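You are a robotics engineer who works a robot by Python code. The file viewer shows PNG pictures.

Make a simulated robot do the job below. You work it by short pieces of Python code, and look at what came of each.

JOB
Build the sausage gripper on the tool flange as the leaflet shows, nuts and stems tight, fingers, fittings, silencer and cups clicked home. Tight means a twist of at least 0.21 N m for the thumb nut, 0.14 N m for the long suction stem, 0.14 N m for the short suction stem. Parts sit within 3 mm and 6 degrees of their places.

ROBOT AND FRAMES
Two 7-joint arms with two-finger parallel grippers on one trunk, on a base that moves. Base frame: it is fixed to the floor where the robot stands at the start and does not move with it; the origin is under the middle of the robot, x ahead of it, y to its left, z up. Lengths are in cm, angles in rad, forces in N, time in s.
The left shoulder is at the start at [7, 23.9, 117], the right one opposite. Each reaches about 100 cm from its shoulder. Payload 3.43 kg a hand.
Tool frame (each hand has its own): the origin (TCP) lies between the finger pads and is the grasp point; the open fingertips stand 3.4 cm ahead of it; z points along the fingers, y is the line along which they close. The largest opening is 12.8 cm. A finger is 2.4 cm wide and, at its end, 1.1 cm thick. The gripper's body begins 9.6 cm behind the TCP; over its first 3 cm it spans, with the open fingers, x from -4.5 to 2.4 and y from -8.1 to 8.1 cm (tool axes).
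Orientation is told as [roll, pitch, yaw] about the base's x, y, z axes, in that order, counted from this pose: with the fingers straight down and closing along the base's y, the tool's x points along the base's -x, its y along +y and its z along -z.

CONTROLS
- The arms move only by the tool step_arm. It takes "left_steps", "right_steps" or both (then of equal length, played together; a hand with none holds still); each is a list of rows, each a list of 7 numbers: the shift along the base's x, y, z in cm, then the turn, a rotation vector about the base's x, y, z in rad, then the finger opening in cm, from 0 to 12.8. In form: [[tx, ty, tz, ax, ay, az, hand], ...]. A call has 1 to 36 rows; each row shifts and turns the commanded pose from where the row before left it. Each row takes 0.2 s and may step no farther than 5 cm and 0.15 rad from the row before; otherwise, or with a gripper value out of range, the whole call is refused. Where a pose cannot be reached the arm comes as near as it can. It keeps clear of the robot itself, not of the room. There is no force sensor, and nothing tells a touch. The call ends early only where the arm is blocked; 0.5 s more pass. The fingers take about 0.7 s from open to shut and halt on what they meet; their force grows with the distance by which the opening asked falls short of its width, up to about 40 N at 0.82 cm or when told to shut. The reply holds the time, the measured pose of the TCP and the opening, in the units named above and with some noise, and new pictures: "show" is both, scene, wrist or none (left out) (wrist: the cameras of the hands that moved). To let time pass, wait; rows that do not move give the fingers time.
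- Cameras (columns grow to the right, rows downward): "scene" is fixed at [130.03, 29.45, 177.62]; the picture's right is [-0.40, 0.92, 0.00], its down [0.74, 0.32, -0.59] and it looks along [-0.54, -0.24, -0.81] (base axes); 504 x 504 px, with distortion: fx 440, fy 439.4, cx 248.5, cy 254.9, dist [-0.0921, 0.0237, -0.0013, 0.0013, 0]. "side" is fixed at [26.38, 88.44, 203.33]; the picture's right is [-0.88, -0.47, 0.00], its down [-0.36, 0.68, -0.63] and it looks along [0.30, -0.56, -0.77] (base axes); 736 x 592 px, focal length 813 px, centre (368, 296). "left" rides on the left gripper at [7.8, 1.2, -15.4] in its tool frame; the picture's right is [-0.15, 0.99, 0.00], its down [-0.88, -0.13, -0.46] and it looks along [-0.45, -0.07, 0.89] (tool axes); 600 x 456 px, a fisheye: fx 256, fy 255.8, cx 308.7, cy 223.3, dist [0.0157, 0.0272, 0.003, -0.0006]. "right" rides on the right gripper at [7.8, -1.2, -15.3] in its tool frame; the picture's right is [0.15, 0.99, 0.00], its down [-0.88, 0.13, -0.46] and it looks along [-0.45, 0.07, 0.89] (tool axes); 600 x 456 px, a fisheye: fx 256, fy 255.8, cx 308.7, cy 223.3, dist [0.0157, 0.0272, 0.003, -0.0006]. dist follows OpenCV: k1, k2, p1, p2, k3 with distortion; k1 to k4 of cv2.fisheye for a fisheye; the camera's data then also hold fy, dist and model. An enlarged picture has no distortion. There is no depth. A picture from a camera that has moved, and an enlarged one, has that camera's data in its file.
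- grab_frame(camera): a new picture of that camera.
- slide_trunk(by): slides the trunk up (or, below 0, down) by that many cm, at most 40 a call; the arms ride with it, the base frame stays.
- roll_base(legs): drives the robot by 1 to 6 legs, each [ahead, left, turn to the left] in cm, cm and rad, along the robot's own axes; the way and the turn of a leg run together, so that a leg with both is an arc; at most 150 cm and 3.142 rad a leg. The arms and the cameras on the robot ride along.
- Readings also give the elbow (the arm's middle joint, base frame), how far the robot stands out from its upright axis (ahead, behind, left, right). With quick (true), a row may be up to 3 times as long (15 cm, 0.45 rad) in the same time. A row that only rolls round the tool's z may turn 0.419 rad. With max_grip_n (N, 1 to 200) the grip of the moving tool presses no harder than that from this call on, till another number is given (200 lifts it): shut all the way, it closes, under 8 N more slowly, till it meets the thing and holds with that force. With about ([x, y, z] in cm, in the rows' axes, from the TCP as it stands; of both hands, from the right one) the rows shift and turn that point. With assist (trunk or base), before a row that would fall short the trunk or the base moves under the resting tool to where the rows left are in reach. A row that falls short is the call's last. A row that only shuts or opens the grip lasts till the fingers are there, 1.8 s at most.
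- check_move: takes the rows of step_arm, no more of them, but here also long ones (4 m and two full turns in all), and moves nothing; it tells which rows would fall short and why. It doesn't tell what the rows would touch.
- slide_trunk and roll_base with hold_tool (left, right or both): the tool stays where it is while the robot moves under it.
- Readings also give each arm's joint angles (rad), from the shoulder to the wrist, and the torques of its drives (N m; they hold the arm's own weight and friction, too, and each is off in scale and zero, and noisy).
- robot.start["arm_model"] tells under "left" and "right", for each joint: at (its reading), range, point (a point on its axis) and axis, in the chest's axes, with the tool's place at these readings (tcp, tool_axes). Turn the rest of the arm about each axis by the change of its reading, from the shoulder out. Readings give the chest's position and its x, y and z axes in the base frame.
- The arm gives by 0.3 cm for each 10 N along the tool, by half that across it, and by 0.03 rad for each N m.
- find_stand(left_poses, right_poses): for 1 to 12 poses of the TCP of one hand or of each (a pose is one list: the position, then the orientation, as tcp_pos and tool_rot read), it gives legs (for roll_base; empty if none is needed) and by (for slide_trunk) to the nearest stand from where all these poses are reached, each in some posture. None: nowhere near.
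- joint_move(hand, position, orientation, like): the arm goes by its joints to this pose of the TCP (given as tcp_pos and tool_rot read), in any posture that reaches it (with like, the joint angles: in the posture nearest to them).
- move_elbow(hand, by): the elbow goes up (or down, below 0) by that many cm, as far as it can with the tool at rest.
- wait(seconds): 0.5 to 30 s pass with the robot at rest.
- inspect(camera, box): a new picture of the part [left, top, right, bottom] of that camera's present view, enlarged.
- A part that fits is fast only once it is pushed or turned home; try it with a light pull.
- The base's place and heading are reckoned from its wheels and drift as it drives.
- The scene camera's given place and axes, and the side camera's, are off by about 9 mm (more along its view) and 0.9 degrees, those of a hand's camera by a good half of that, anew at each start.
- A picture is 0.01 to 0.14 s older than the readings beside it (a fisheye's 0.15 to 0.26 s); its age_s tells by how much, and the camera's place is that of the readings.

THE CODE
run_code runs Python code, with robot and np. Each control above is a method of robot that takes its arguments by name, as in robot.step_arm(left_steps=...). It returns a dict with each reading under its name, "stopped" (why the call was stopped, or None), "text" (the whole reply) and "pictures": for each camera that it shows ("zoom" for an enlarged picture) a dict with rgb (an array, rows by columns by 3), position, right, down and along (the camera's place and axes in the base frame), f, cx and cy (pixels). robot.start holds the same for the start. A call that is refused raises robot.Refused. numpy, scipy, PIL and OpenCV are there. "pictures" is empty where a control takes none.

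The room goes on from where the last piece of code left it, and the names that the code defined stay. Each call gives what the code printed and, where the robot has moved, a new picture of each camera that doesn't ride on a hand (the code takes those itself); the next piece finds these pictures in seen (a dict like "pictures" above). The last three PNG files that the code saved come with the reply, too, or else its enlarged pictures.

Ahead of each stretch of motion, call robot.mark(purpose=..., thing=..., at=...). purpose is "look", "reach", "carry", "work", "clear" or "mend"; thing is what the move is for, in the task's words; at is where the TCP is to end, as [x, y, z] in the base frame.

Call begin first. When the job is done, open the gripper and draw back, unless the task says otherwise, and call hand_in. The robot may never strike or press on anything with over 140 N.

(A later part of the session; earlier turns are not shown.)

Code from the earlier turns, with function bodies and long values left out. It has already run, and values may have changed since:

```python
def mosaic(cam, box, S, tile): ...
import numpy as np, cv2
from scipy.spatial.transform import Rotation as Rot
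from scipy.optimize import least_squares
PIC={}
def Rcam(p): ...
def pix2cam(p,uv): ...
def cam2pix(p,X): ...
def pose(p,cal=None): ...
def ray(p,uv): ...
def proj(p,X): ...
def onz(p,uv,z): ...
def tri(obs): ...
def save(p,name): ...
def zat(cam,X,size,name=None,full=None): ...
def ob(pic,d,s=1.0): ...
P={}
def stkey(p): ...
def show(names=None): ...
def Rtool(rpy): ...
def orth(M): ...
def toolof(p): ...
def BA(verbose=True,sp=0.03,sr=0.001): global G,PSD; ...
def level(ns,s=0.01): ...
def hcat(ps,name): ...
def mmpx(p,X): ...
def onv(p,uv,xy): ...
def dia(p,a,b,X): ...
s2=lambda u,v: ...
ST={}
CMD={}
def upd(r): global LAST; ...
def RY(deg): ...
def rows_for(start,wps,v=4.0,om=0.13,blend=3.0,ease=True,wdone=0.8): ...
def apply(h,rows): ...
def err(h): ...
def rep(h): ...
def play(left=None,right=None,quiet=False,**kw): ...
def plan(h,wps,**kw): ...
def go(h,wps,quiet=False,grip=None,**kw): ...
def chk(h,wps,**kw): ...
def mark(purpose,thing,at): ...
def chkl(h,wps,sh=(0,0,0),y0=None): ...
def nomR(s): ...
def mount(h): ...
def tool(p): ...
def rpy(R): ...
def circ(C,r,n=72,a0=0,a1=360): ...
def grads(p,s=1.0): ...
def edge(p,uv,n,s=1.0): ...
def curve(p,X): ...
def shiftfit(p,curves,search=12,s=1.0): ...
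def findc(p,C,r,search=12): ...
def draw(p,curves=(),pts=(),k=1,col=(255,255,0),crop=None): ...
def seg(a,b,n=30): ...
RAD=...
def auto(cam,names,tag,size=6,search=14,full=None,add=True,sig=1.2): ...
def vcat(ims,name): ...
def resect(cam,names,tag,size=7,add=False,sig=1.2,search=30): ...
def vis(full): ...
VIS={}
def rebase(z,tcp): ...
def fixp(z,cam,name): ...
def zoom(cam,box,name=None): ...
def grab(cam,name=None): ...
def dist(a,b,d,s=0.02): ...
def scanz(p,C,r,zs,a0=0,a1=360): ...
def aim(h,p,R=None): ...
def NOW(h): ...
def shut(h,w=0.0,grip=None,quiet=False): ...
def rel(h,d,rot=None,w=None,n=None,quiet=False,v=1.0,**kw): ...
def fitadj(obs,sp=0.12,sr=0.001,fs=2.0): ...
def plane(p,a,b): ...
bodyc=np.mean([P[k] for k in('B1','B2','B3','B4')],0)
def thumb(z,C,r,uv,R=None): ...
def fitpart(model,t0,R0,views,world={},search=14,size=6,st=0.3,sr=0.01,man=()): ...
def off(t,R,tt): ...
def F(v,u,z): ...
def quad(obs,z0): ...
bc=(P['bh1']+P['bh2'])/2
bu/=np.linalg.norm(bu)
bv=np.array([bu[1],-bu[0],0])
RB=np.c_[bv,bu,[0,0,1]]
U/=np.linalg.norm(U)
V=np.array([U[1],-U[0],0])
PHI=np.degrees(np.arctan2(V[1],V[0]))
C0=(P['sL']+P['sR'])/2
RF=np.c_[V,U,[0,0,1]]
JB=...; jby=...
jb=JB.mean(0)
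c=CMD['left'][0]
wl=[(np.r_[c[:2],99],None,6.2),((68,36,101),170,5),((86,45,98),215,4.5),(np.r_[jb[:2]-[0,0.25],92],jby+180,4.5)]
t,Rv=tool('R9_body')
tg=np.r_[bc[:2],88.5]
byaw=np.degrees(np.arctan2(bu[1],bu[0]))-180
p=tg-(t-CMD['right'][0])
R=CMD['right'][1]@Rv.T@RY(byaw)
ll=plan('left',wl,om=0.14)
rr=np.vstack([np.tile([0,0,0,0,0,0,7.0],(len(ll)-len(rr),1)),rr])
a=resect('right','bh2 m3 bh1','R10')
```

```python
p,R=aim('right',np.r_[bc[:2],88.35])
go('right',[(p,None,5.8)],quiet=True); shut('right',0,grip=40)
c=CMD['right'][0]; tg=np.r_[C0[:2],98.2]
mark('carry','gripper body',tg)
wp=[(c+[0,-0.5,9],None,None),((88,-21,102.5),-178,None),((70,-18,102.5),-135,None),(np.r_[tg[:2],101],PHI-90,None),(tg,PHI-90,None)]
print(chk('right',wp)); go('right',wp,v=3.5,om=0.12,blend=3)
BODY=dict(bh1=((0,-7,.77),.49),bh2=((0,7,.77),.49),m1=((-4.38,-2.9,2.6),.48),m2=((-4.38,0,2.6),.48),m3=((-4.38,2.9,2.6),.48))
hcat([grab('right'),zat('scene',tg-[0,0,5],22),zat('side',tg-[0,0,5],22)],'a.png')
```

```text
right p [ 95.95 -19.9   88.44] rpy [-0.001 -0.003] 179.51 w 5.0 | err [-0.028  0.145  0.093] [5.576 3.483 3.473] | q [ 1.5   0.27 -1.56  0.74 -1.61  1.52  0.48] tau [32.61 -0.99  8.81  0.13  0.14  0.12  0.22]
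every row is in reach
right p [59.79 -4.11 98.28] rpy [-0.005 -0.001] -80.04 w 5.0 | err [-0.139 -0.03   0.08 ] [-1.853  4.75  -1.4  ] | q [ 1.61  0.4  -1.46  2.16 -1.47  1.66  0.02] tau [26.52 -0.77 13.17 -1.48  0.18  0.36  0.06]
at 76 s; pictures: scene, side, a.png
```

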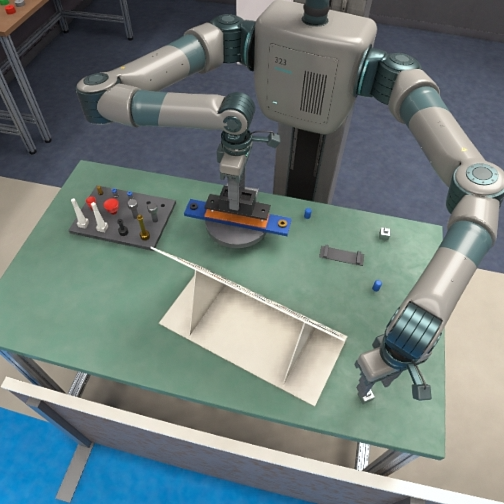

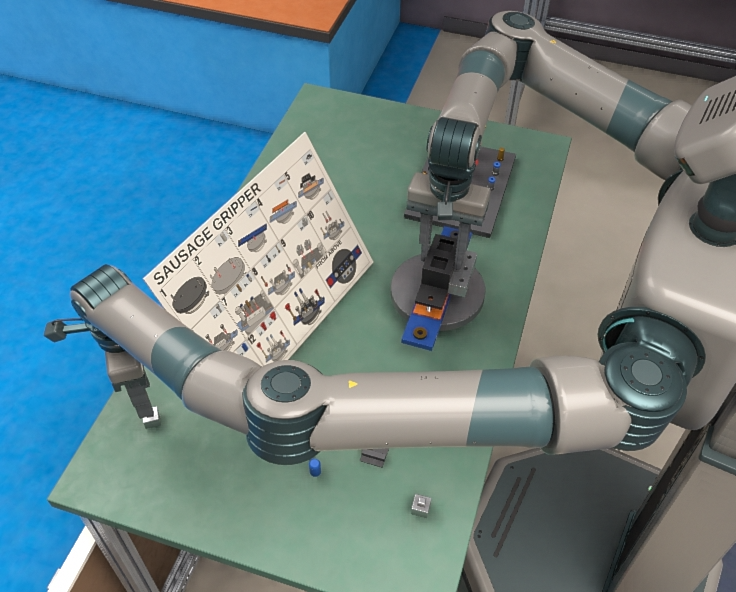

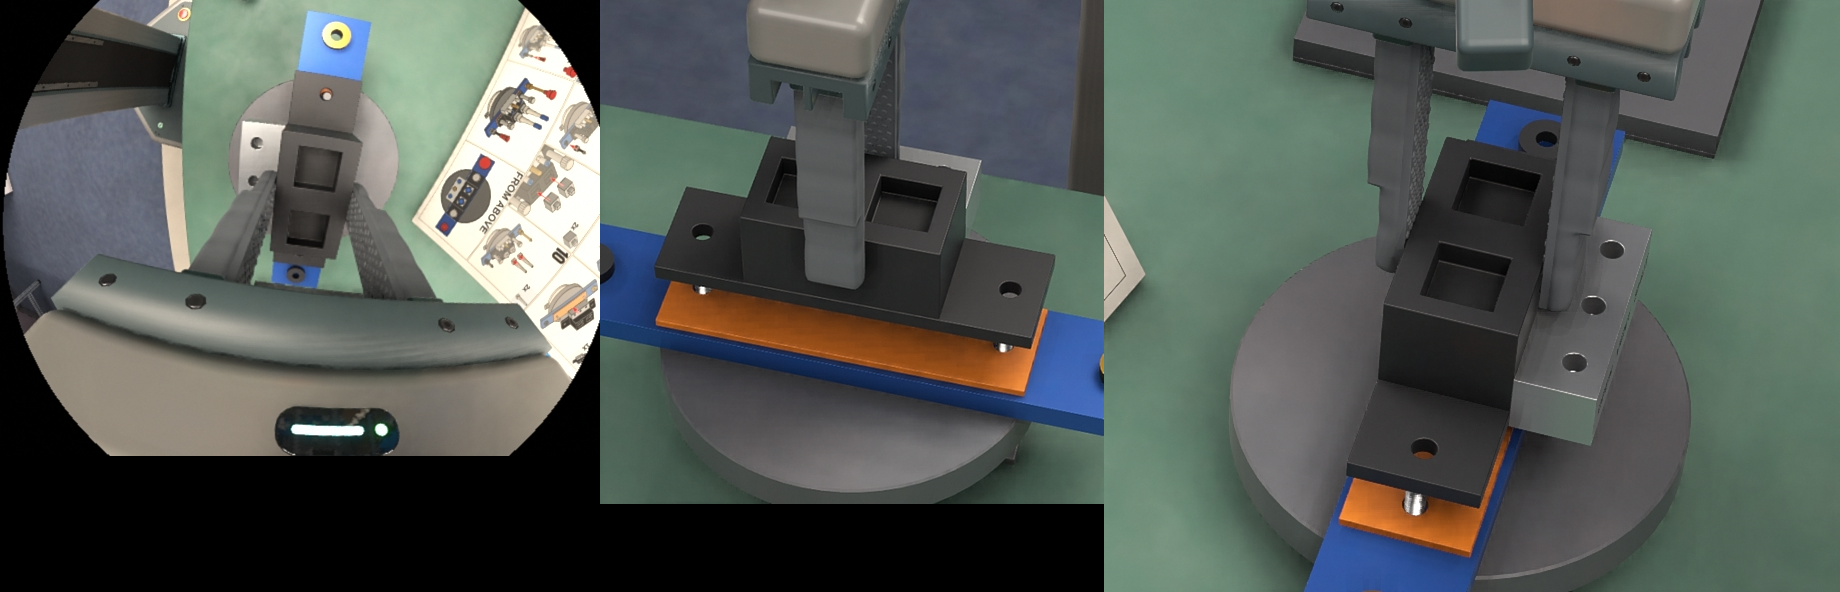

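```python
def locate(X,r,cams=('scene','side'),search=8,size=5):
    Z=[zat(c,X,size) for c in cams]; uv=[findc(z,X,r,search)[0] for z in Z]
    Y,e=tri(list(zip(Z,uv))); print('located',Y,'flange frame',RF.T@(Y-C0),'miss',e)
    return Y,np.hstack([thumb(z,X,r,u) for z,u in zip(Z,uv)])
P['Y'],a=locate(F(0,12.55,1.8),.54);P['K'],b=locate(F(0,-12.45,1.8),.42);RAD.update(Y=.54,K=.42)
hcat([a,b],'a.png')
t,R=fitpart(BODY,ST['right']['p']-[0,0,6.3],RF,dict(scene='bh1 bh2',side='bh2 m1 m2 m3',right='bh2 m3'),dict(right='Y K sL'))
d,rv=off(t,R,F(0,0,1.52))
```

```text
located [57.771  8.296 89.317] flange frame [ 0.032 12.562  1.798] miss [0.009 0.009]
located [ 61.999 -16.353  89.313] flange frame [ -0.101 -12.446   1.794] miss [0.012 0.012]
res sc.bh1:0.7 sc.bh2:0.3 si.bh2:0.5 si.m1:0.6 si.m2:0.9 si.m3:0.3 ri.bh2:0.3 ri.m3:0.6 ri.Y:0.4 ri.K:1.3 ri.sL:0.9 []
 vision tcp [59.806 -4.06  98.201] rpy [-5.069 -2.222] -79.96 | -cmd [-0.123  0.02   0.001] [-3.072  4.604  0.035] | -read [ 0.016  0.05  -0.079] | -cam [ 0.016  0.05  -0.079]
part off: v -0.161 u 0.105 z 2.766 | rot about v,u,z mrad [1.675 4.468 1.496]
at 76 s; pictures: a.png, t.png
```

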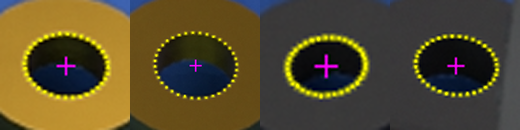

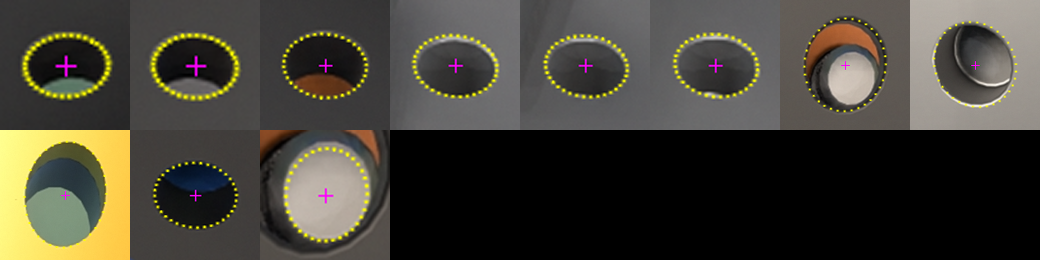

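```python
mark('carry','gripper body',np.r_[C0[:2],95.4])
play(right=[np.r_[-d[0],-d[1],-0.2,0,0,0,0],[0,0,-0.4,0,0,0,0],[0,0,-0.7,0,0,0,0],[0,0,-0.7,0,0,0,0],[0,0,-0.5,0,0,0,0],[0,0,-0.3,0,0,0,0]])
t,R=fitpart(BODY,ST['right']['p']-[0,0,6.3],RF,dict(side='m1 m2 m3',right='m3'),dict(right='Y K sL'))
d,rv=off(t,R,F(0,0,1.52))
hcat([zat('scene',C0+[0,0,3],22),zat('side',C0+[0,0,3],22)],'a.png')
```

```text
right p [60.17 -4.01 95.52] rpy [-0.01  -0.003] -80.1 w 5.0 | err [0.065 0.145 0.12 ] [-4.686  9.33  -2.413] | q [ 1.57  0.4  -1.48  2.15 -1.52  1.65  0.01] tau [26.45 -0.58 12.56 -1.6  -1.26  0.18  0.14]
res si.m1:0.1 si.m2:1.3 si.m3:0.5 ri.m3:0.2 ri.Y:4.4 ri.K:1.6 ri.sL:1.3 []
 vision tcp [60.12  -4.131 95.664] rpy [-10.721  -3.314] -80.08 | -cmd [0.015 0.023 0.264] [-5.122  9.984 -1.989] | -read [-0.05  -0.121  0.144] | -cam [-0.05  -0.121  0.144]
part off: v 0.113 u 0.019 z 0.189 | rot about v,u,z mrad [ 4.871 -0.353  5.857]
at 78 s; pictures: scene, side, t.png, a.png
```

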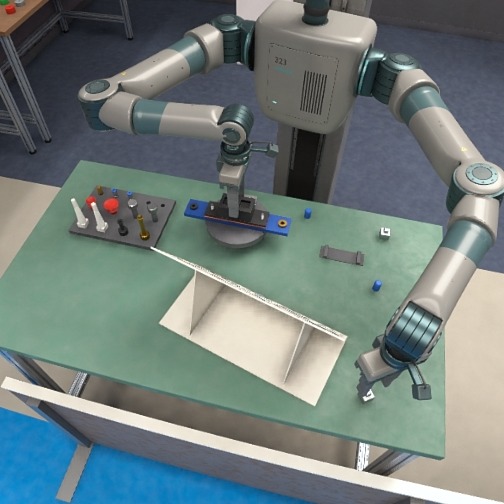

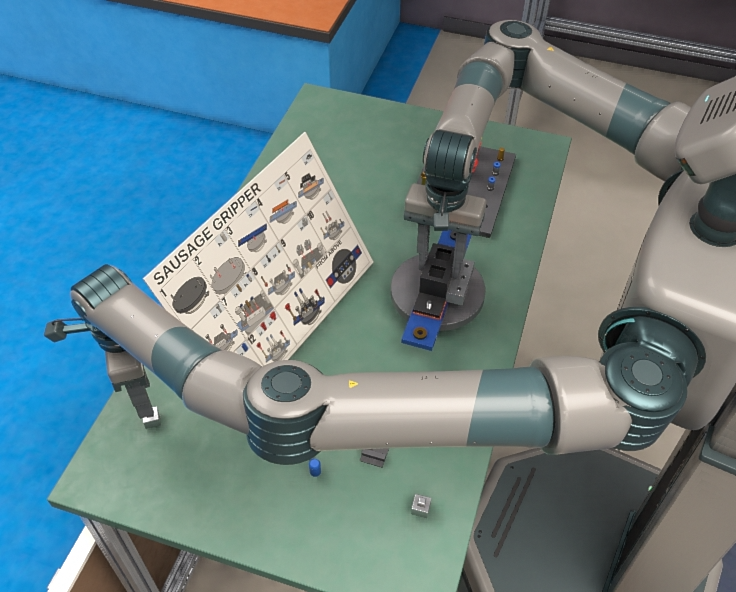

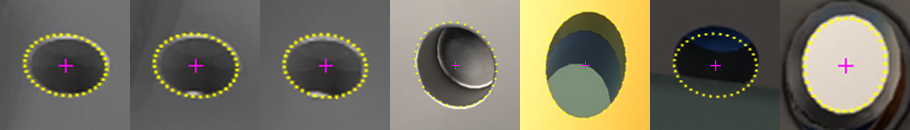

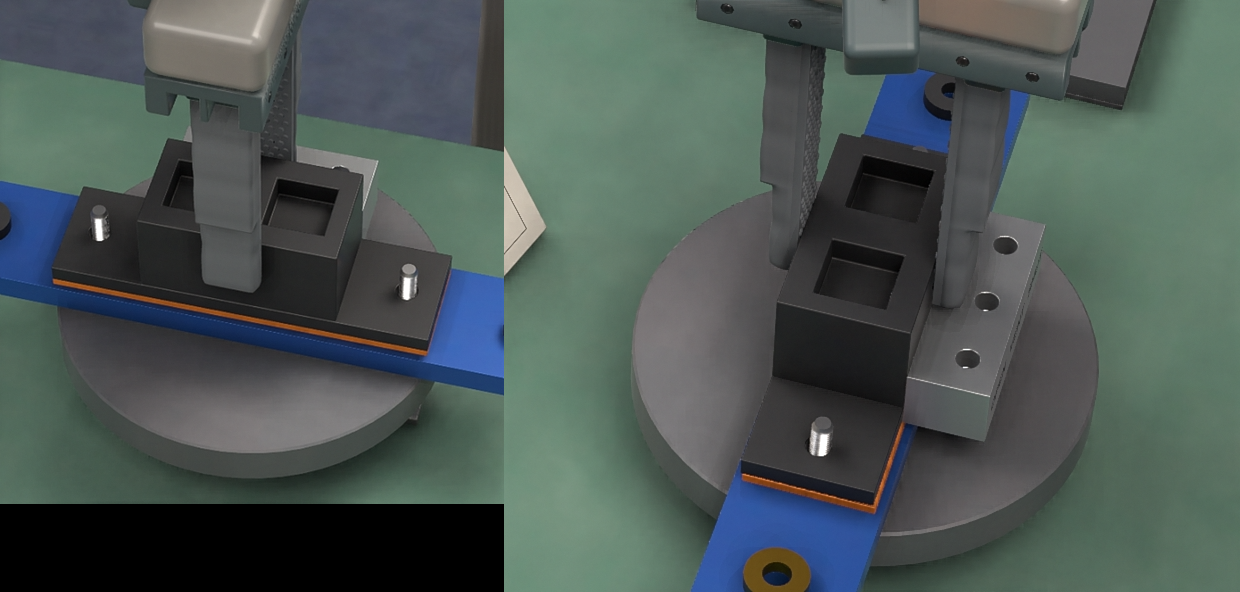

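```python
show('n1 n2 trA')
print('head lower edge',onv('d_t1',(258/1.5,634/1.5),P['n1'][:2]+1.37*(PIC['side0']['position'][:2]-P['n1'][:2])/np.linalg.norm(PIC['side0']['position'][:2]-P['n1'][:2])))
rel('right',-0.1*V+[0,0,-0.15],quiet=True)
c=CMD['right'][0]; mark('clear','gripper body',c+[0,0,6]); shut('right',6.2,quiet=True)
tg=np.r_[P['n1'][:2],P['n1'][2]+2.15]; mark('reach','thumb nut',tg)
wp=[(np.r_[c[:2],101],None,6.2),(np.r_[tg[:2]+[-1,3],99],0,4.6),(np.r_[tg[:2],95.5],PHI,4.4),(tg,PHI,4.2)]
go('right',wp,om=0.14,blend=2.5)
a=resect('right','n1 f1 f2 cupL K','R11');print(tg)
hcat([zat('right',P['n1'],7),zat('scene',C0+[0,0,3],22),zat('side',C0+[0,0,3],22)],'a.png');save(a,'b.png')
```

```text
n1 [ 67.032 -26.672  89.322] [0.054 0.045 0.109]
n2 [ 68.064 -32.603  89.317] [0.057 0.052 0.11 ]
trA [ 57.647 -25.293  83.355] [0.068 0.07  0.122]
head lower edge [87.961  0.158]
right p [ 67.21 -26.68  91.5 ] rpy [-0.001  0.004] 10.08 w 4.18 | err [ 0.178 -0.008  0.028] [-1.683  3.764  0.808] | q [ 1.4   0.92 -1.4   2.08 -1.64  1.65 -2.16] tau [21.04 -0.1  11.   -0.57  0.1   0.31  0.27]
R11 adj [ 0.037 -0.021  0.029 -0.06   0.636 -0.469] res {'n1': 0.8, 'f1': 0.7, 'f2': 0.7, 'cupL': 0.7, 'K': 1.0}
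 vision tcp [ 67.191 -26.638  91.465] rpy [-1.22   4.471] 10.01 | -cmd [ 0.159  0.034 -0.006] [-1.98   4.19  -0.461] | -read [-0.019  0.042 -0.035] | -cam [-0.019  0.042 -0.035]
[ 67.032 -26.672  91.472]
at 83 s; pictures: scene, side, a.png, b.png
```

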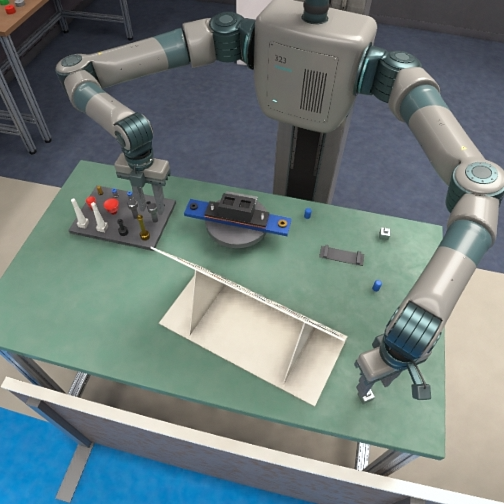

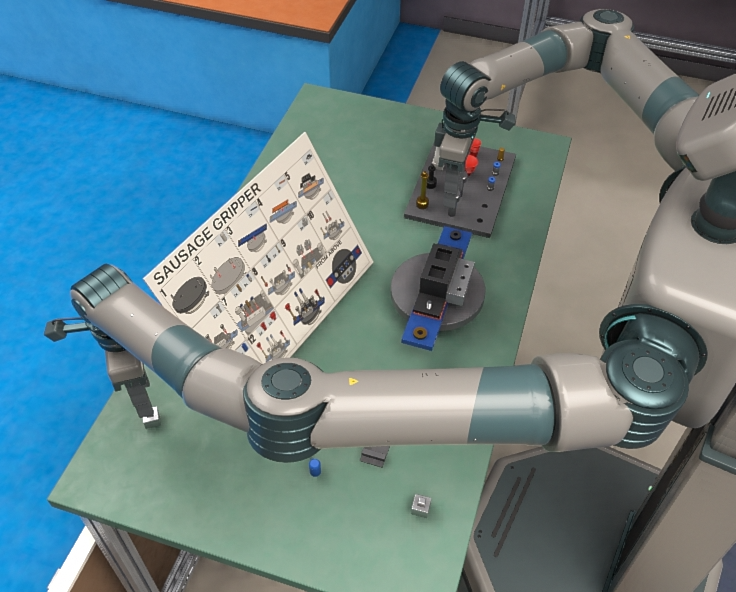

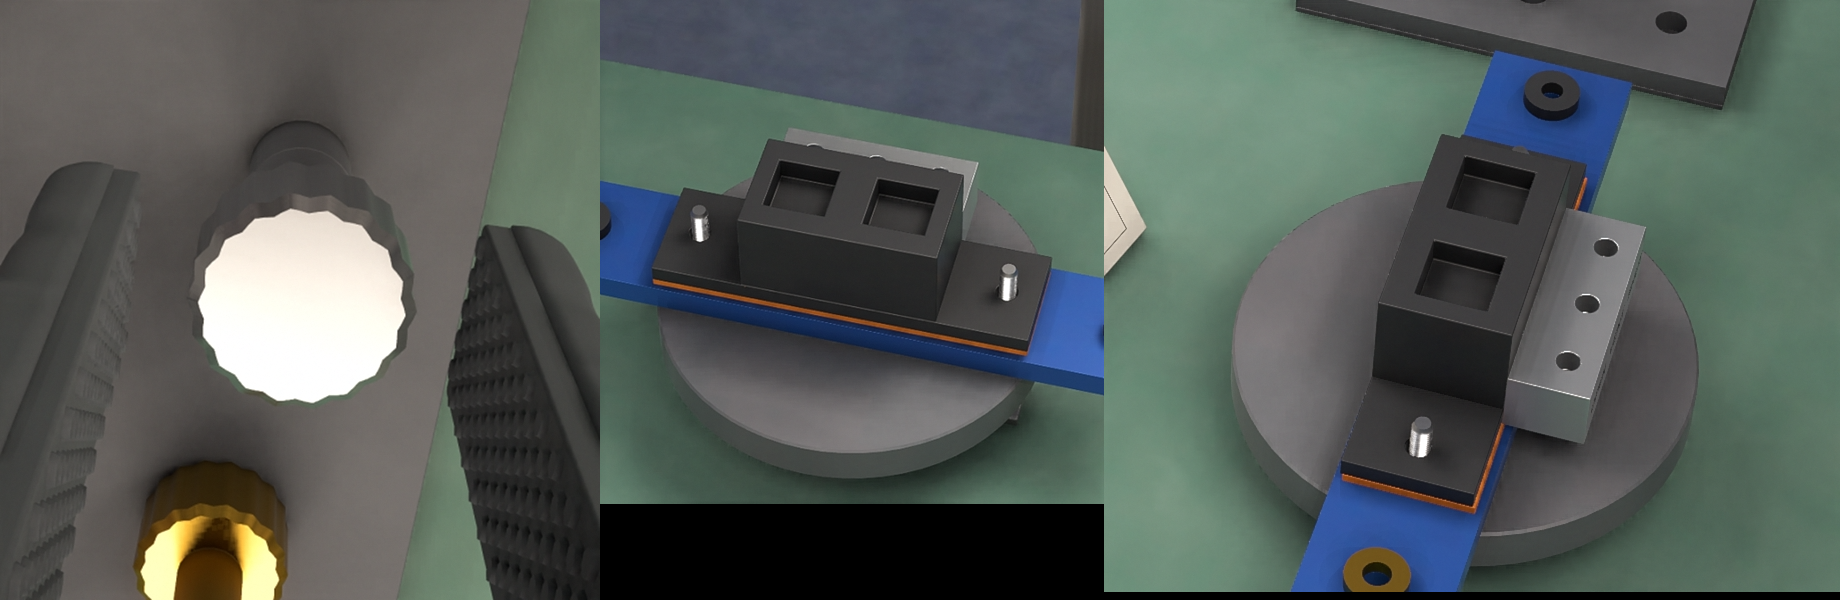

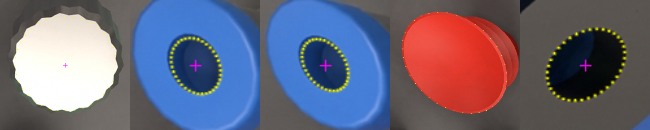

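```python
PB=dict(PIC)
sb=zat('scene',C0+[0,0,5],8,'S11');db=zat('side',C0+[0,0,5],14,'D11')
def bodycurves(t,R):
    cs=[]
    def rect(v0,v1,u0,u1,z):
        c=[t+R@np.array(x) for x in((v0,u0,z),(v1,u0,z),(v1,u1,z),(v0,u1,z))]
        return [seg(c[i],c[(i+1)%4],24)[2:-2] for i in range(4)]
    cs+=rect(-2.47,2.47,-4.365,4.365,4.968)+rect(-1.38,1.38,.835,3.55,4.968)+rect(-1.38,1.38,-3.55,-.835,4.968)
    return cs
def efit(fn,pics,x0,pri,widths=(6,3,2,1.5),s=1.0):
    """fn(x)-> list (per picture) of lists of 3D curves"""
    x=np.array(x0,float);pri=np.array(pri,float)
    for w in widths:
        T=[]
        for p,cs in zip(pics,fn(x)):
            c=[curve(p,X) for X in cs];uv=np.vstack([a[0] for a in c]);n=np.vstack([a[1] for a in c])
            g=np.arange(-w,w+.01,0.2);e=edge(p,uv[:,None]+g[None,:,None]*n[:,None],n[:,None],s)*np.exp(-0.3*(g/w)**2)
            i=e.argmax(1);m=e.max(1);ok=(i>0)&(i<len(g)-1)
            T.append((uv+g[i][:,None]*n,n,np.minimum(m/3,1)*ok))
        def res(x): return np.concatenate([((proj(p,np.vstack(cs))-t[0])*t[1]).sum(1)*t[2] for p,cs,t in zip(pics,fn(x),T)])
        W=1
        for it in range(3):
            x=least_squares(lambda x:np.r_[res(x)*W*0.5,(x-x0)/pri],x,x_scale=pri).x
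            W=1/np.sqrt(1+(res(x)/0.7)**2)
    r=res(x); print('efit med',np.median(np.abs(r[r!=0])).round(2),'used',(r!=0).sum(),'/',len(r)); return x
def TR(x,t0,R0): return t0+RF@x[:3],RF@Rot.from_rotvec(x[3:6]).as_matrix()@RF.T@R0
def fn(x):
    t,R=TR(x,F(0,0,1.52),RF); cs=bodycurves(t,R)
    return [cs,cs+[circ(t+R@np.array(BODY[m][0]),.48,24) for m in('m1','m2','m3')]]
x=efit(fn,[sb,db],np.zeros(6),[.2,.2,.2,.003,.003,.02],widths=(8,5,3,2));print(x)
hcat([draw(p,c) for p,c in zip([sb,db],fn(x))],'b.png')
TB,RB=TR(x,F(0,0,1.52),RF)
for m in('m1','m2','m3'): P[m.upper()+'p']=TB+RB@np.array(BODY[m][0]);RAD[m.upper()+'p']=.48
p,R=aim('right',np.r_[P['n1'][:2],91.35])
go('right',[(p,None,3.5)],quiet=True); shut('right',0,grip=25)
c=CMD['right'][0]; tg=np.r_[P['sL'][:2],91.31+0.5+8.0]
mark('carry','thumb nut',tg)
wp=[(c+[0,0,6],None,None),(np.r_[c[:2]+[-2,5],103.5],20,None),(np.r_[tg[:2],103.5],80,None),(tg,80,None)]
print(chk('right',wp)); go('right',wp,v=3.5,om=0.13,blend=2)
hcat([grab('right'),zat('scene',tg-[0,0,6],10),zat('side',tg-[0,0,6],10)],'a.png')
```

```text
efit med 0.4 used 525 / 552
[ 0.093 -0.046  0.049 -0.003 -0.001  0.001]
right p [ 67.   -26.53  91.32] rpy [0.003 0.001] 10.08 w 2.7 | err [ 0.126  0.176 -0.036] [2.779 1.509 0.804] | q [ 1.4   0.92 -1.4   2.09 -1.65  1.65 -2.16] tau [20.44  1.03 11.66 -0.16  0.09  0.32  0.16]
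every row is in reach
right p [58.83  3.12 99.88] rpy [0.002 0.   ] 80.1 w 2.7 | err [0.119 0.316 0.07 ] [0.346 1.97  1.737] | q [ 1.59  0.22 -1.4   2.06 -1.47  1.71 -2.68] tau [24.31 -0.58 11.27 -0.69  0.    0.28  0.28]
at 89 s; pictures: scene, side, b.png, a.png
```

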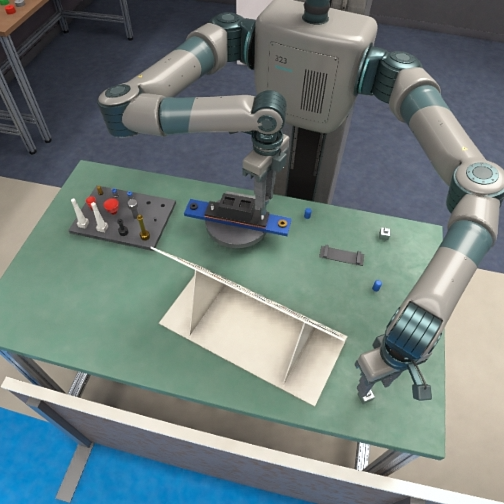

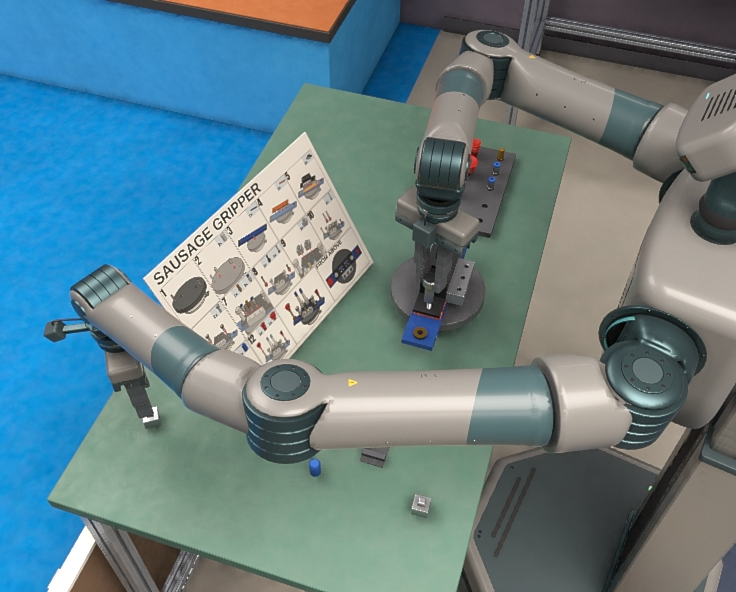

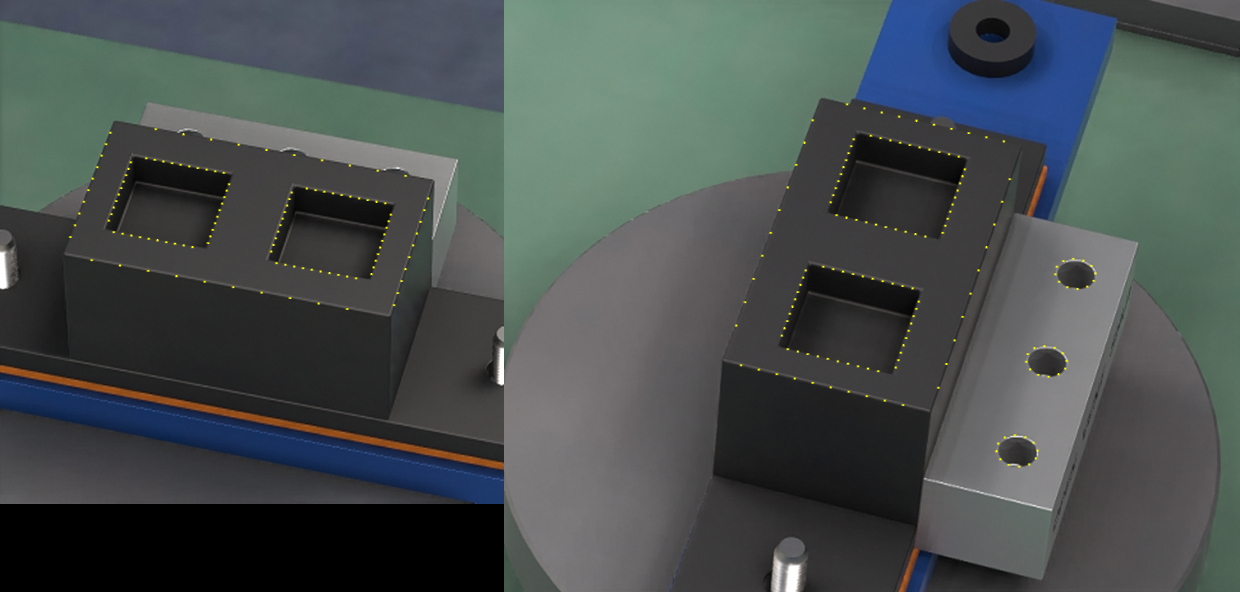

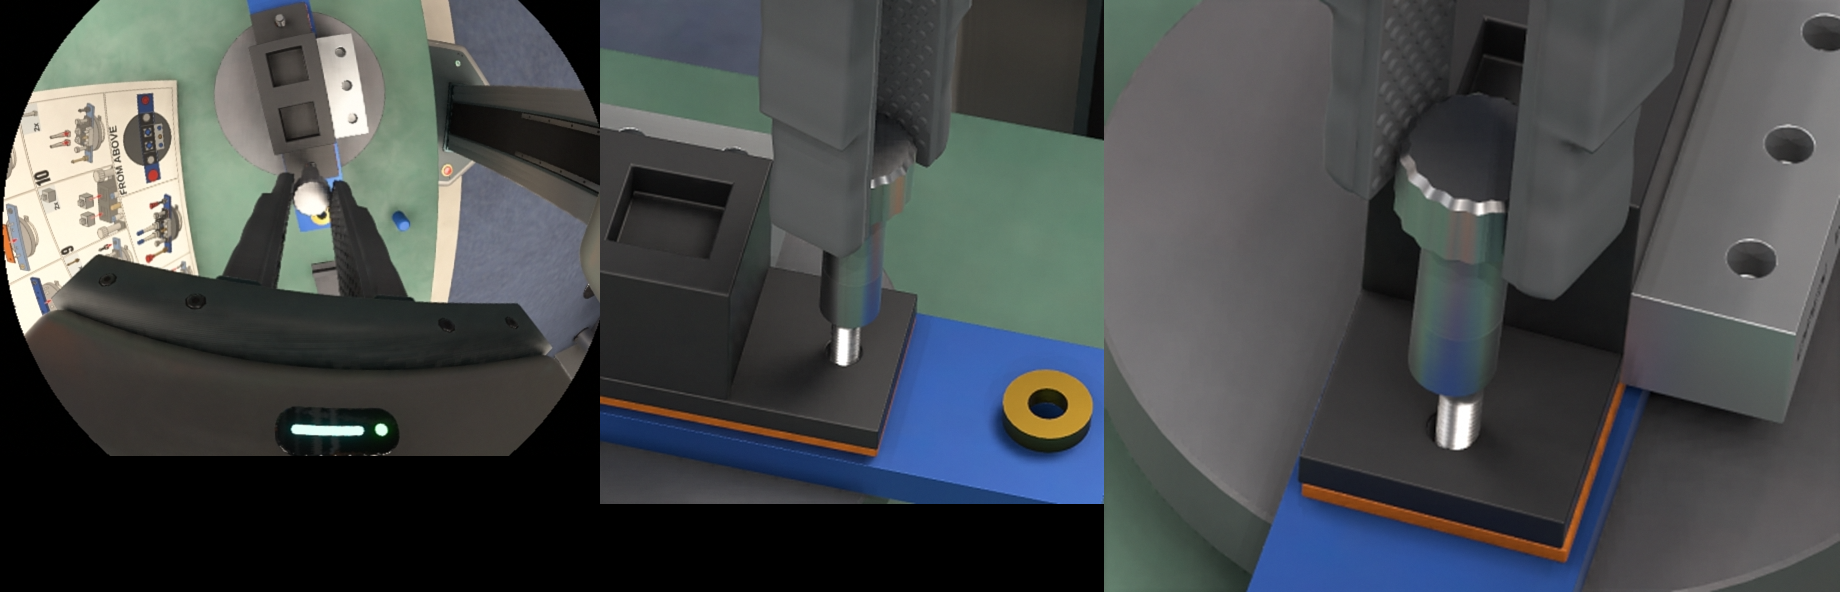

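```python
def sil(p,B,a,r,z0,z1,sides=(1,-1),n=24,r1=None):
    o,_=pose(p); s=np.cross(a,B-o); s/=np.linalg.norm(s); r1=r if r1 is None else r1
    return [seg(B+a*z0+k*r*s,B+a*z1+k*r1*s,n) for k in sides]
def arc(p,B,a,r,z,a0=-80,a1=80,n=30):
    o,_=pose(p); s=np.cross(a,B-o); s/=np.linalg.norm(s); f=np.cross(a,s)
    if f@(o-B)<0:f=-f
    t=np.radians(np.linspace(a0,a1,n))[:,None]; return B+a*z+r*(np.cos(t)*f+np.sin(t)*s)
def axis(x): a=np.r_[x[3],x[4],1.];return a/np.linalg.norm(a)
def fitnut(B0,z1=2.0,cams=('scene','side'),widths=(12,6,3,2)):
    Z=[zat(c,B0+[0,0,1.5],6) for c in cams]
    def fn(x): return [sil(p,x[:3],axis(x),x[5],0.1,z1)+[arc(p,x[:3],axis(x),x[5],0)] for p in Z]
    a=-ST['right']['R'][:,2]
    x=efit(fn,Z,np.r_[B0,a[0],a[1],.78],[.3,.3,.3,.004,.004,.02],widths); hcat([draw(p,c) for p,c in zip(Z,fn(x))],'a.png'); return x
a=resect('right','M1p M2p M3p sR','R12'); t,R=VIS['right']
x=fitnut(t+R@[0,0,8.0]); print(x,'off',x[:3]-P['sL'],'in tool',R.T@(x[:3]-t))
```

```text
R12 adj [ 0.017 -0.188 -0.004  0.225  0.082 -0.114] res {'M1p': 0.8, 'M2p': 1.3, 'M3p': 0.3, 'sR': 0.1}
 vision tcp [58.807  2.949 99.797] rpy [2.105 0.008] 80.08 | -cmd [ 0.096  0.144 -0.013] [0.356 2.074 1.367] | -read [-0.023 -0.171 -0.083] | -cam [-0.023 -0.171 -0.083]
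efit med 0.37 used 156 / 156
[58.881  2.935 91.895  0.    -0.001  0.796] off [0.17  0.13  0.584] in tool [ 0.001 -0.092  7.901]
at 89 s; pictures: a.png
```

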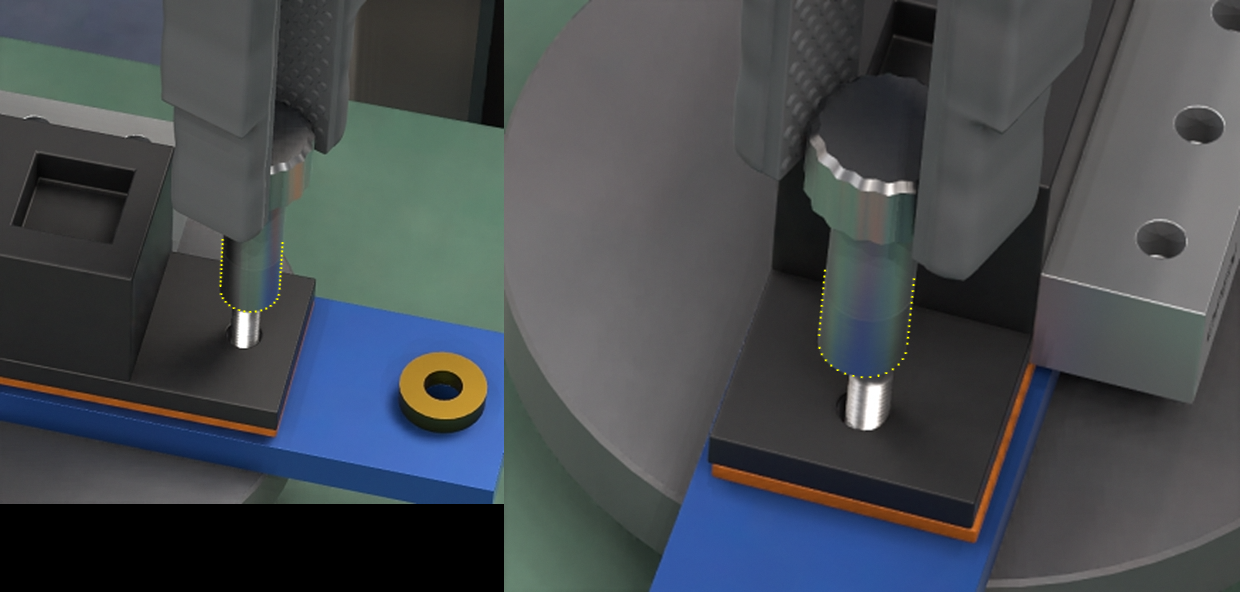

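```python
d=x[:3]-P['sL']; mark('carry','thumb nut',np.r_[P['sL'][:2],98.7])
play(right=[[-d[0],-d[1],-0.25,0,0,0,0],[0,0,-0.35,0,0,0,0],[0,0,-0.3,0,0,0,0],[0,0,-0.2,0,0,0,0]])
x=fitnut(np.r_[P['sL'][:2],90.9]); print(x,'off',x[:3]-P['sL'],'cmd z - bottom',CMD['right'][0][2]-x[2])
```

```text
right p [58.62  2.86 98.77] rpy [ 0.003 -0.004] 80.16 w 2.7 | err [0.079 0.186 0.06 ] [4.457 2.266 2.743] | q [ 1.57  0.23 -1.42  2.08 -1.5   1.7  -2.68] tau [23.72 -1.68 10.61 -0.79  0.23  0.62  0.25]
efit med 0.32 used 155 / 156
[58.7    2.756 90.774  0.    -0.005  0.799] off [-0.011 -0.048 -0.537] cmd z - bottom 7.935801551090094
at 90 s; pictures: scene, side, a.png
```

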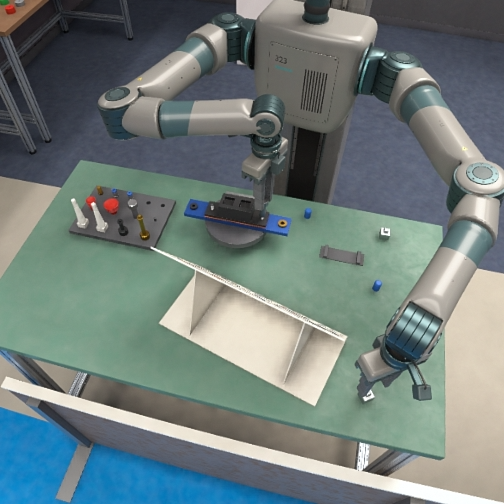

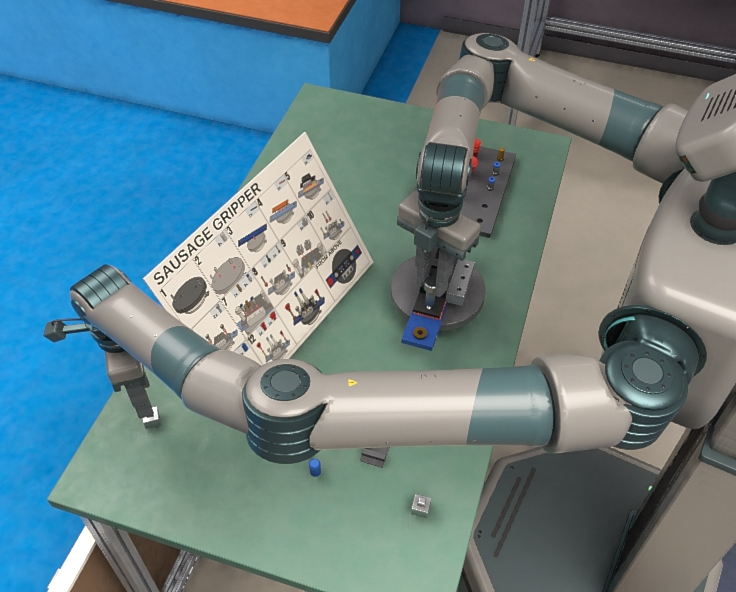

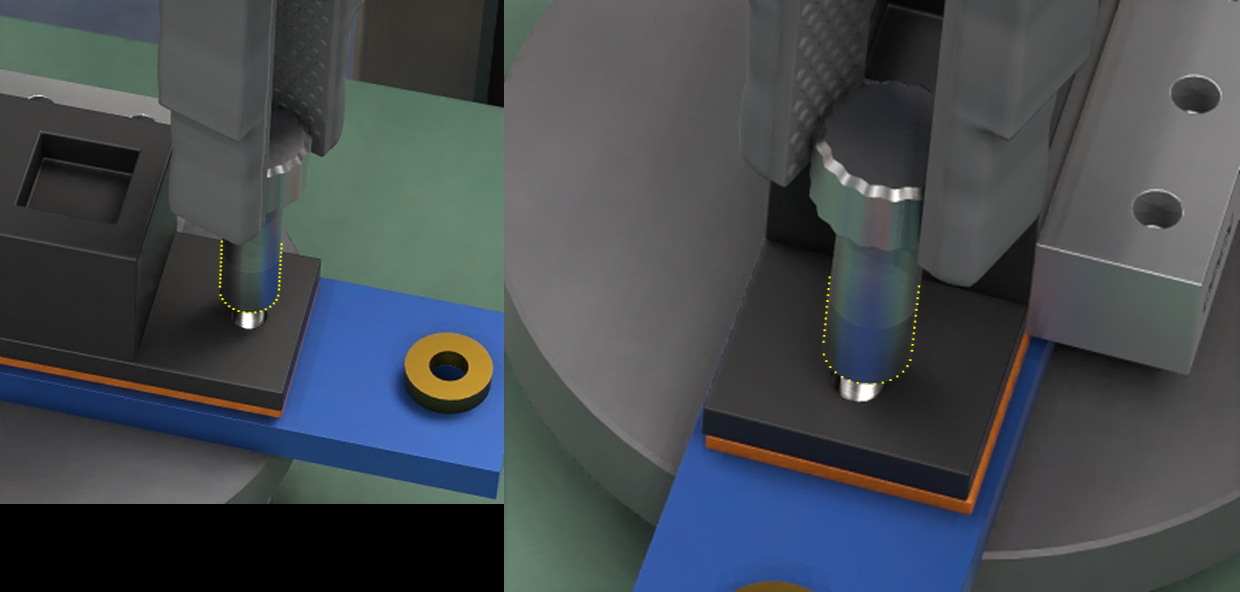

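```python
rel('right',[0,0.02,-0.5],n=2)
x=fitnut(np.r_[P['sL'][:2],90.4]); print(x,'off',x[:3]-P['sL'],'cmd z - bottom',CMD['right'][0][2]-x[2])
```

```text
right p [58.67  2.7  98.4 ] rpy [ 0.001 -0.006] 80.16 w 2.68 | err [0.129 0.006 0.19 ] [ 6.083 -0.049  2.74 ] | q [ 1.57  0.23 -1.42  2.08 -1.5   1.7  -2.68] tau [21.07 -1.69  9.19 -0.15  1.32  0.39  0.07]
efit med 0.2 used 151 / 156
[58.702  2.821 90.417 -0.001 -0.006  0.801] off [-0.009  0.017 -0.894] cmd z - bottom 7.792854923023697
at 91 s; pictures: scene, side, a.png
```

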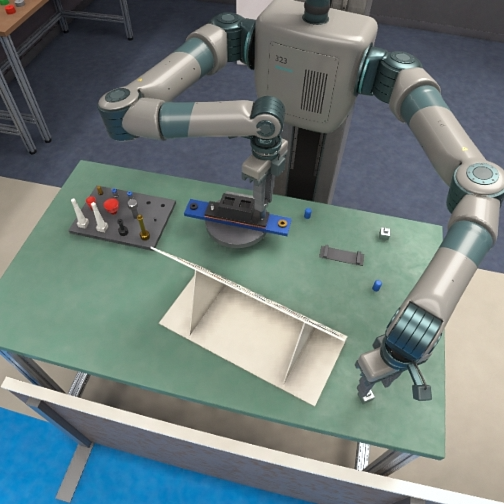

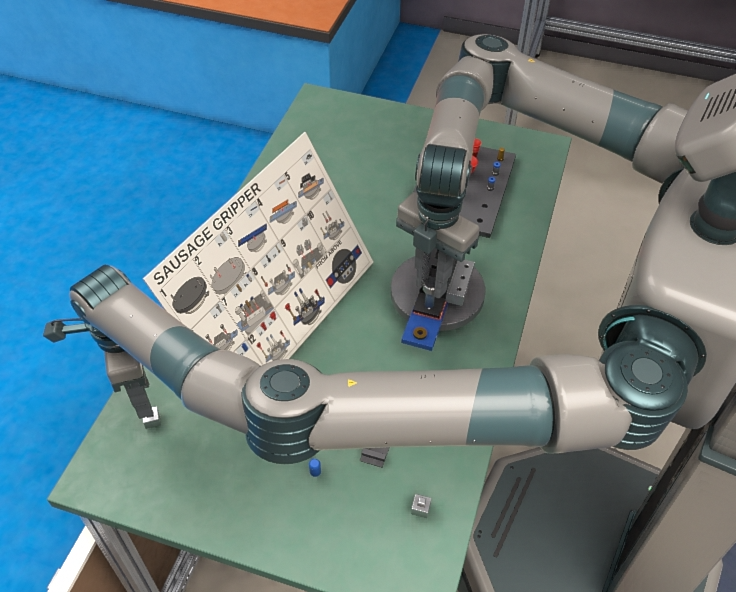

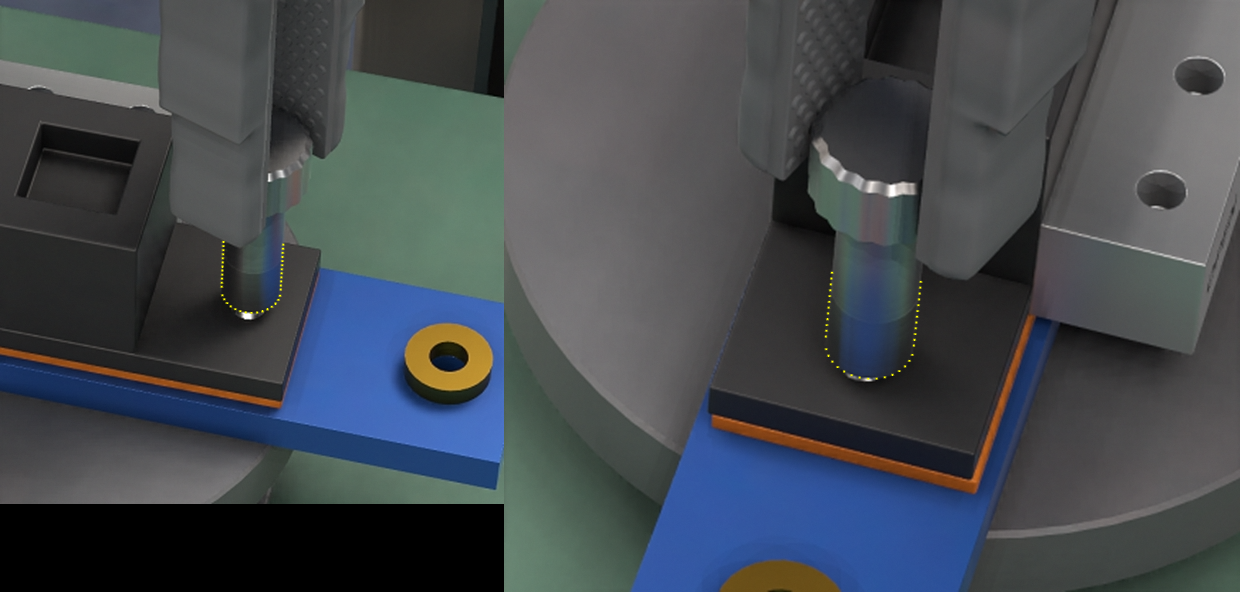

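```python
def screw(h,ang,dz,step=0.3,quiet=False,w=None,**kw):
    """clockwise from above by ang rad, sinking dz"""
    n=int(np.ceil(abs(ang)/step)); ax=CMD[h][1][:,2]; w=CMD[h][2] if w is None else w
    rows=[np.r_[ax*dz/n,ax*ang/n,w]]*n
    return play(**{h:rows},quiet=quiet,**kw)
mark('work','thumb nut',np.r_[P['sL'][:2],97.9])
try: screw('right',5.45,0.13)
except robot.Refused as e:
    print('refused',e); screw('right',5.35,0.13,step=0.149)
x=fitnut(np.r_[P['sL'][:2],90.2]); print(x,'off',x[:3]-P['sL'],'cmd z - bottom',CMD['right'][0][2]-x[2])
```

```text
right p [58.79  2.85 98.27] rpy [ 0.001 -0.004] 128.06 w 2.68 | err [0.249 0.156 0.19 ] [2.542 3.246 5.553] | q [ 1.74  0.23 -1.61  2.07 -1.43  1.49  2.74] tau [21.41 -0.84  8.03 -0.83  0.54  0.42  0.23]
efit med 0.24 used 154 / 156
[58.701  2.818 90.311  0.002 -0.002  0.801] off [-0.009  0.013 -1.   ] cmd z - bottom 7.768899457638838
at 95 s; pictures: scene, side, a.png
```

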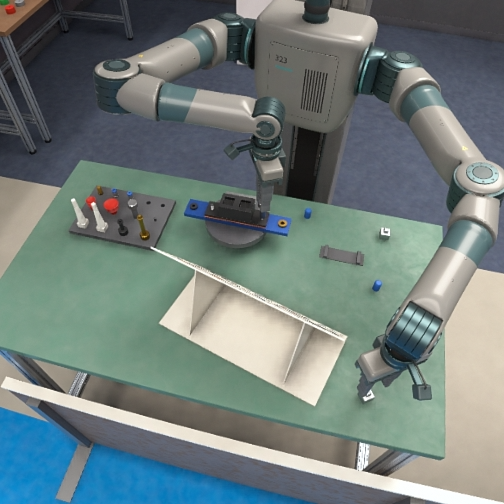

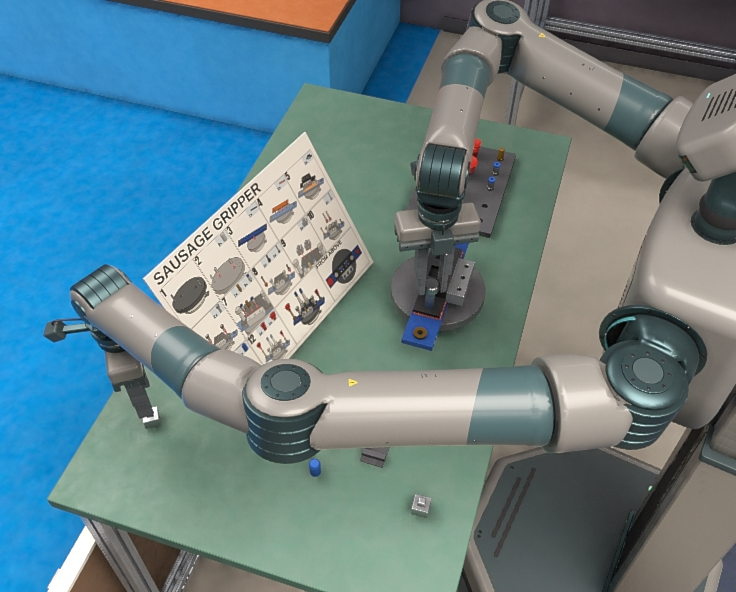

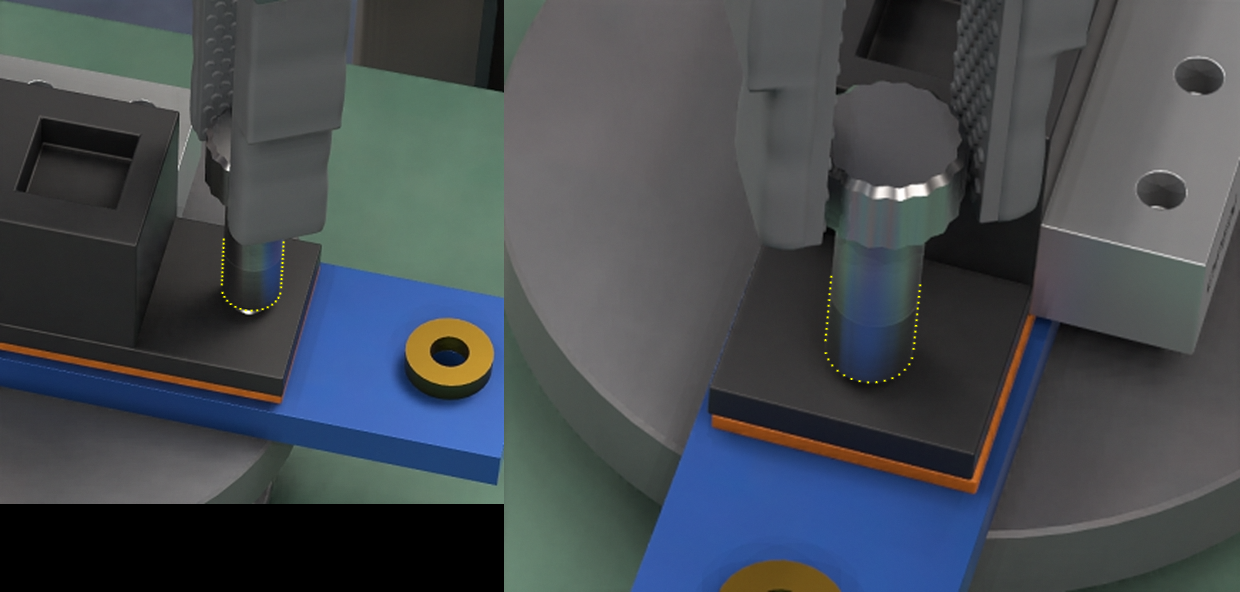

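```python
def stroke(h,ang=5.5,up=0.0,wopen=3.5,grip=15,pitch=0.125,xy=(0,0),back=None,quiet=False):
    ax=CMD[h][1][:,2]; back=ang if back is None else back
    n=int(np.ceil(back/0.41)); z=np.zeros(6)
    rows=[np.r_[z,wopen],np.r_[np.array([xy[0],xy[1],up]),0,0,0,wopen]]+[np.r_[0,0,0,-ax*back/n,wopen]]*n+[np.r_[z,wopen]]
    r=play(**{h:rows},quiet=True)
    if r['stopped']: return r
    shut(h,0,grip=grip,quiet=True); y0=err(h)[1][2]*1000; t0=ST[h]['tau'][6]
    r=screw(h,ang,pitch*ang/2/np.pi,step=0.35,quiet=quiet); print('   before stroke: yaw err %.1f tau7 %.2f'%(y0,t0)); return r
for i in range(3):
    stroke('right',5.5,up=0.17 if i==0 else 0,xy=(0.04,0) if i==0 else (0,0),back=5.45 if i==0 else 5.5)
    x=fitnut(np.r_[P['sL'][:2],x[2]-0.1],widths=(5,3,2)); print(x,'cmd z - bottom',CMD['right'][0][2]-x[2])
```

```text
right p [58.68  2.72 97.91] rpy [-0.003  0.004] 124.39 w 2.64 | err [ 0.099  0.026 -0.231] [-1.586 -4.742 -8.443] | q [ 1.74  0.23 -1.61  2.08 -1.43  1.49  2.81] tau [23.22 -2.47 11.2   0.11  1.45 -0.2   0.29]
   before stroke: yaw err 1.7 tau7 0.13
efit med 0.23 used 149 / 156
[58.707  2.813 90.204 -0.005  0.002  0.802] cmd z - bottom 7.936156958128592
right p [58.75  2.94 97.9 ] rpy [-0.001  0.001] 124.5 w 2.69 | err [ 0.169  0.246 -0.131] [-0.253 -1.391 -6.448] | q [ 1.74  0.23 -1.61  2.08 -1.43  1.5   2.81] tau [22.44 -1.85 10.79 -0.64  1.01  0.08 -0.01]
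   before stroke: yaw err 0.7 tau7 0.18
efit med 0.2 used 151 / 156
[58.705  2.815 90.104 -0.002  0.001  0.804] cmd z - bottom 7.927337007044045
right p [58.85  2.78 97.72] rpy [-0.004  0.002] 124.45 w 2.67 | err [ 0.269  0.086 -0.202] [ 0.63  -4.428 -7.445] | q [ 1.74  0.23 -1.61  2.08 -1.44  1.49  2.81] tau [21.64 -2.07  9.29 -1.04  0.77 -0.02  0.17]
   before stroke: yaw err -4.3 tau7 0.23
efit med 0.36 used 149 / 156
[58.709  2.81  89.949 -0.004  0.     0.801] cmd z - bottom 7.972985474733562
at 125 s; pictures: scene, side, a.png
```

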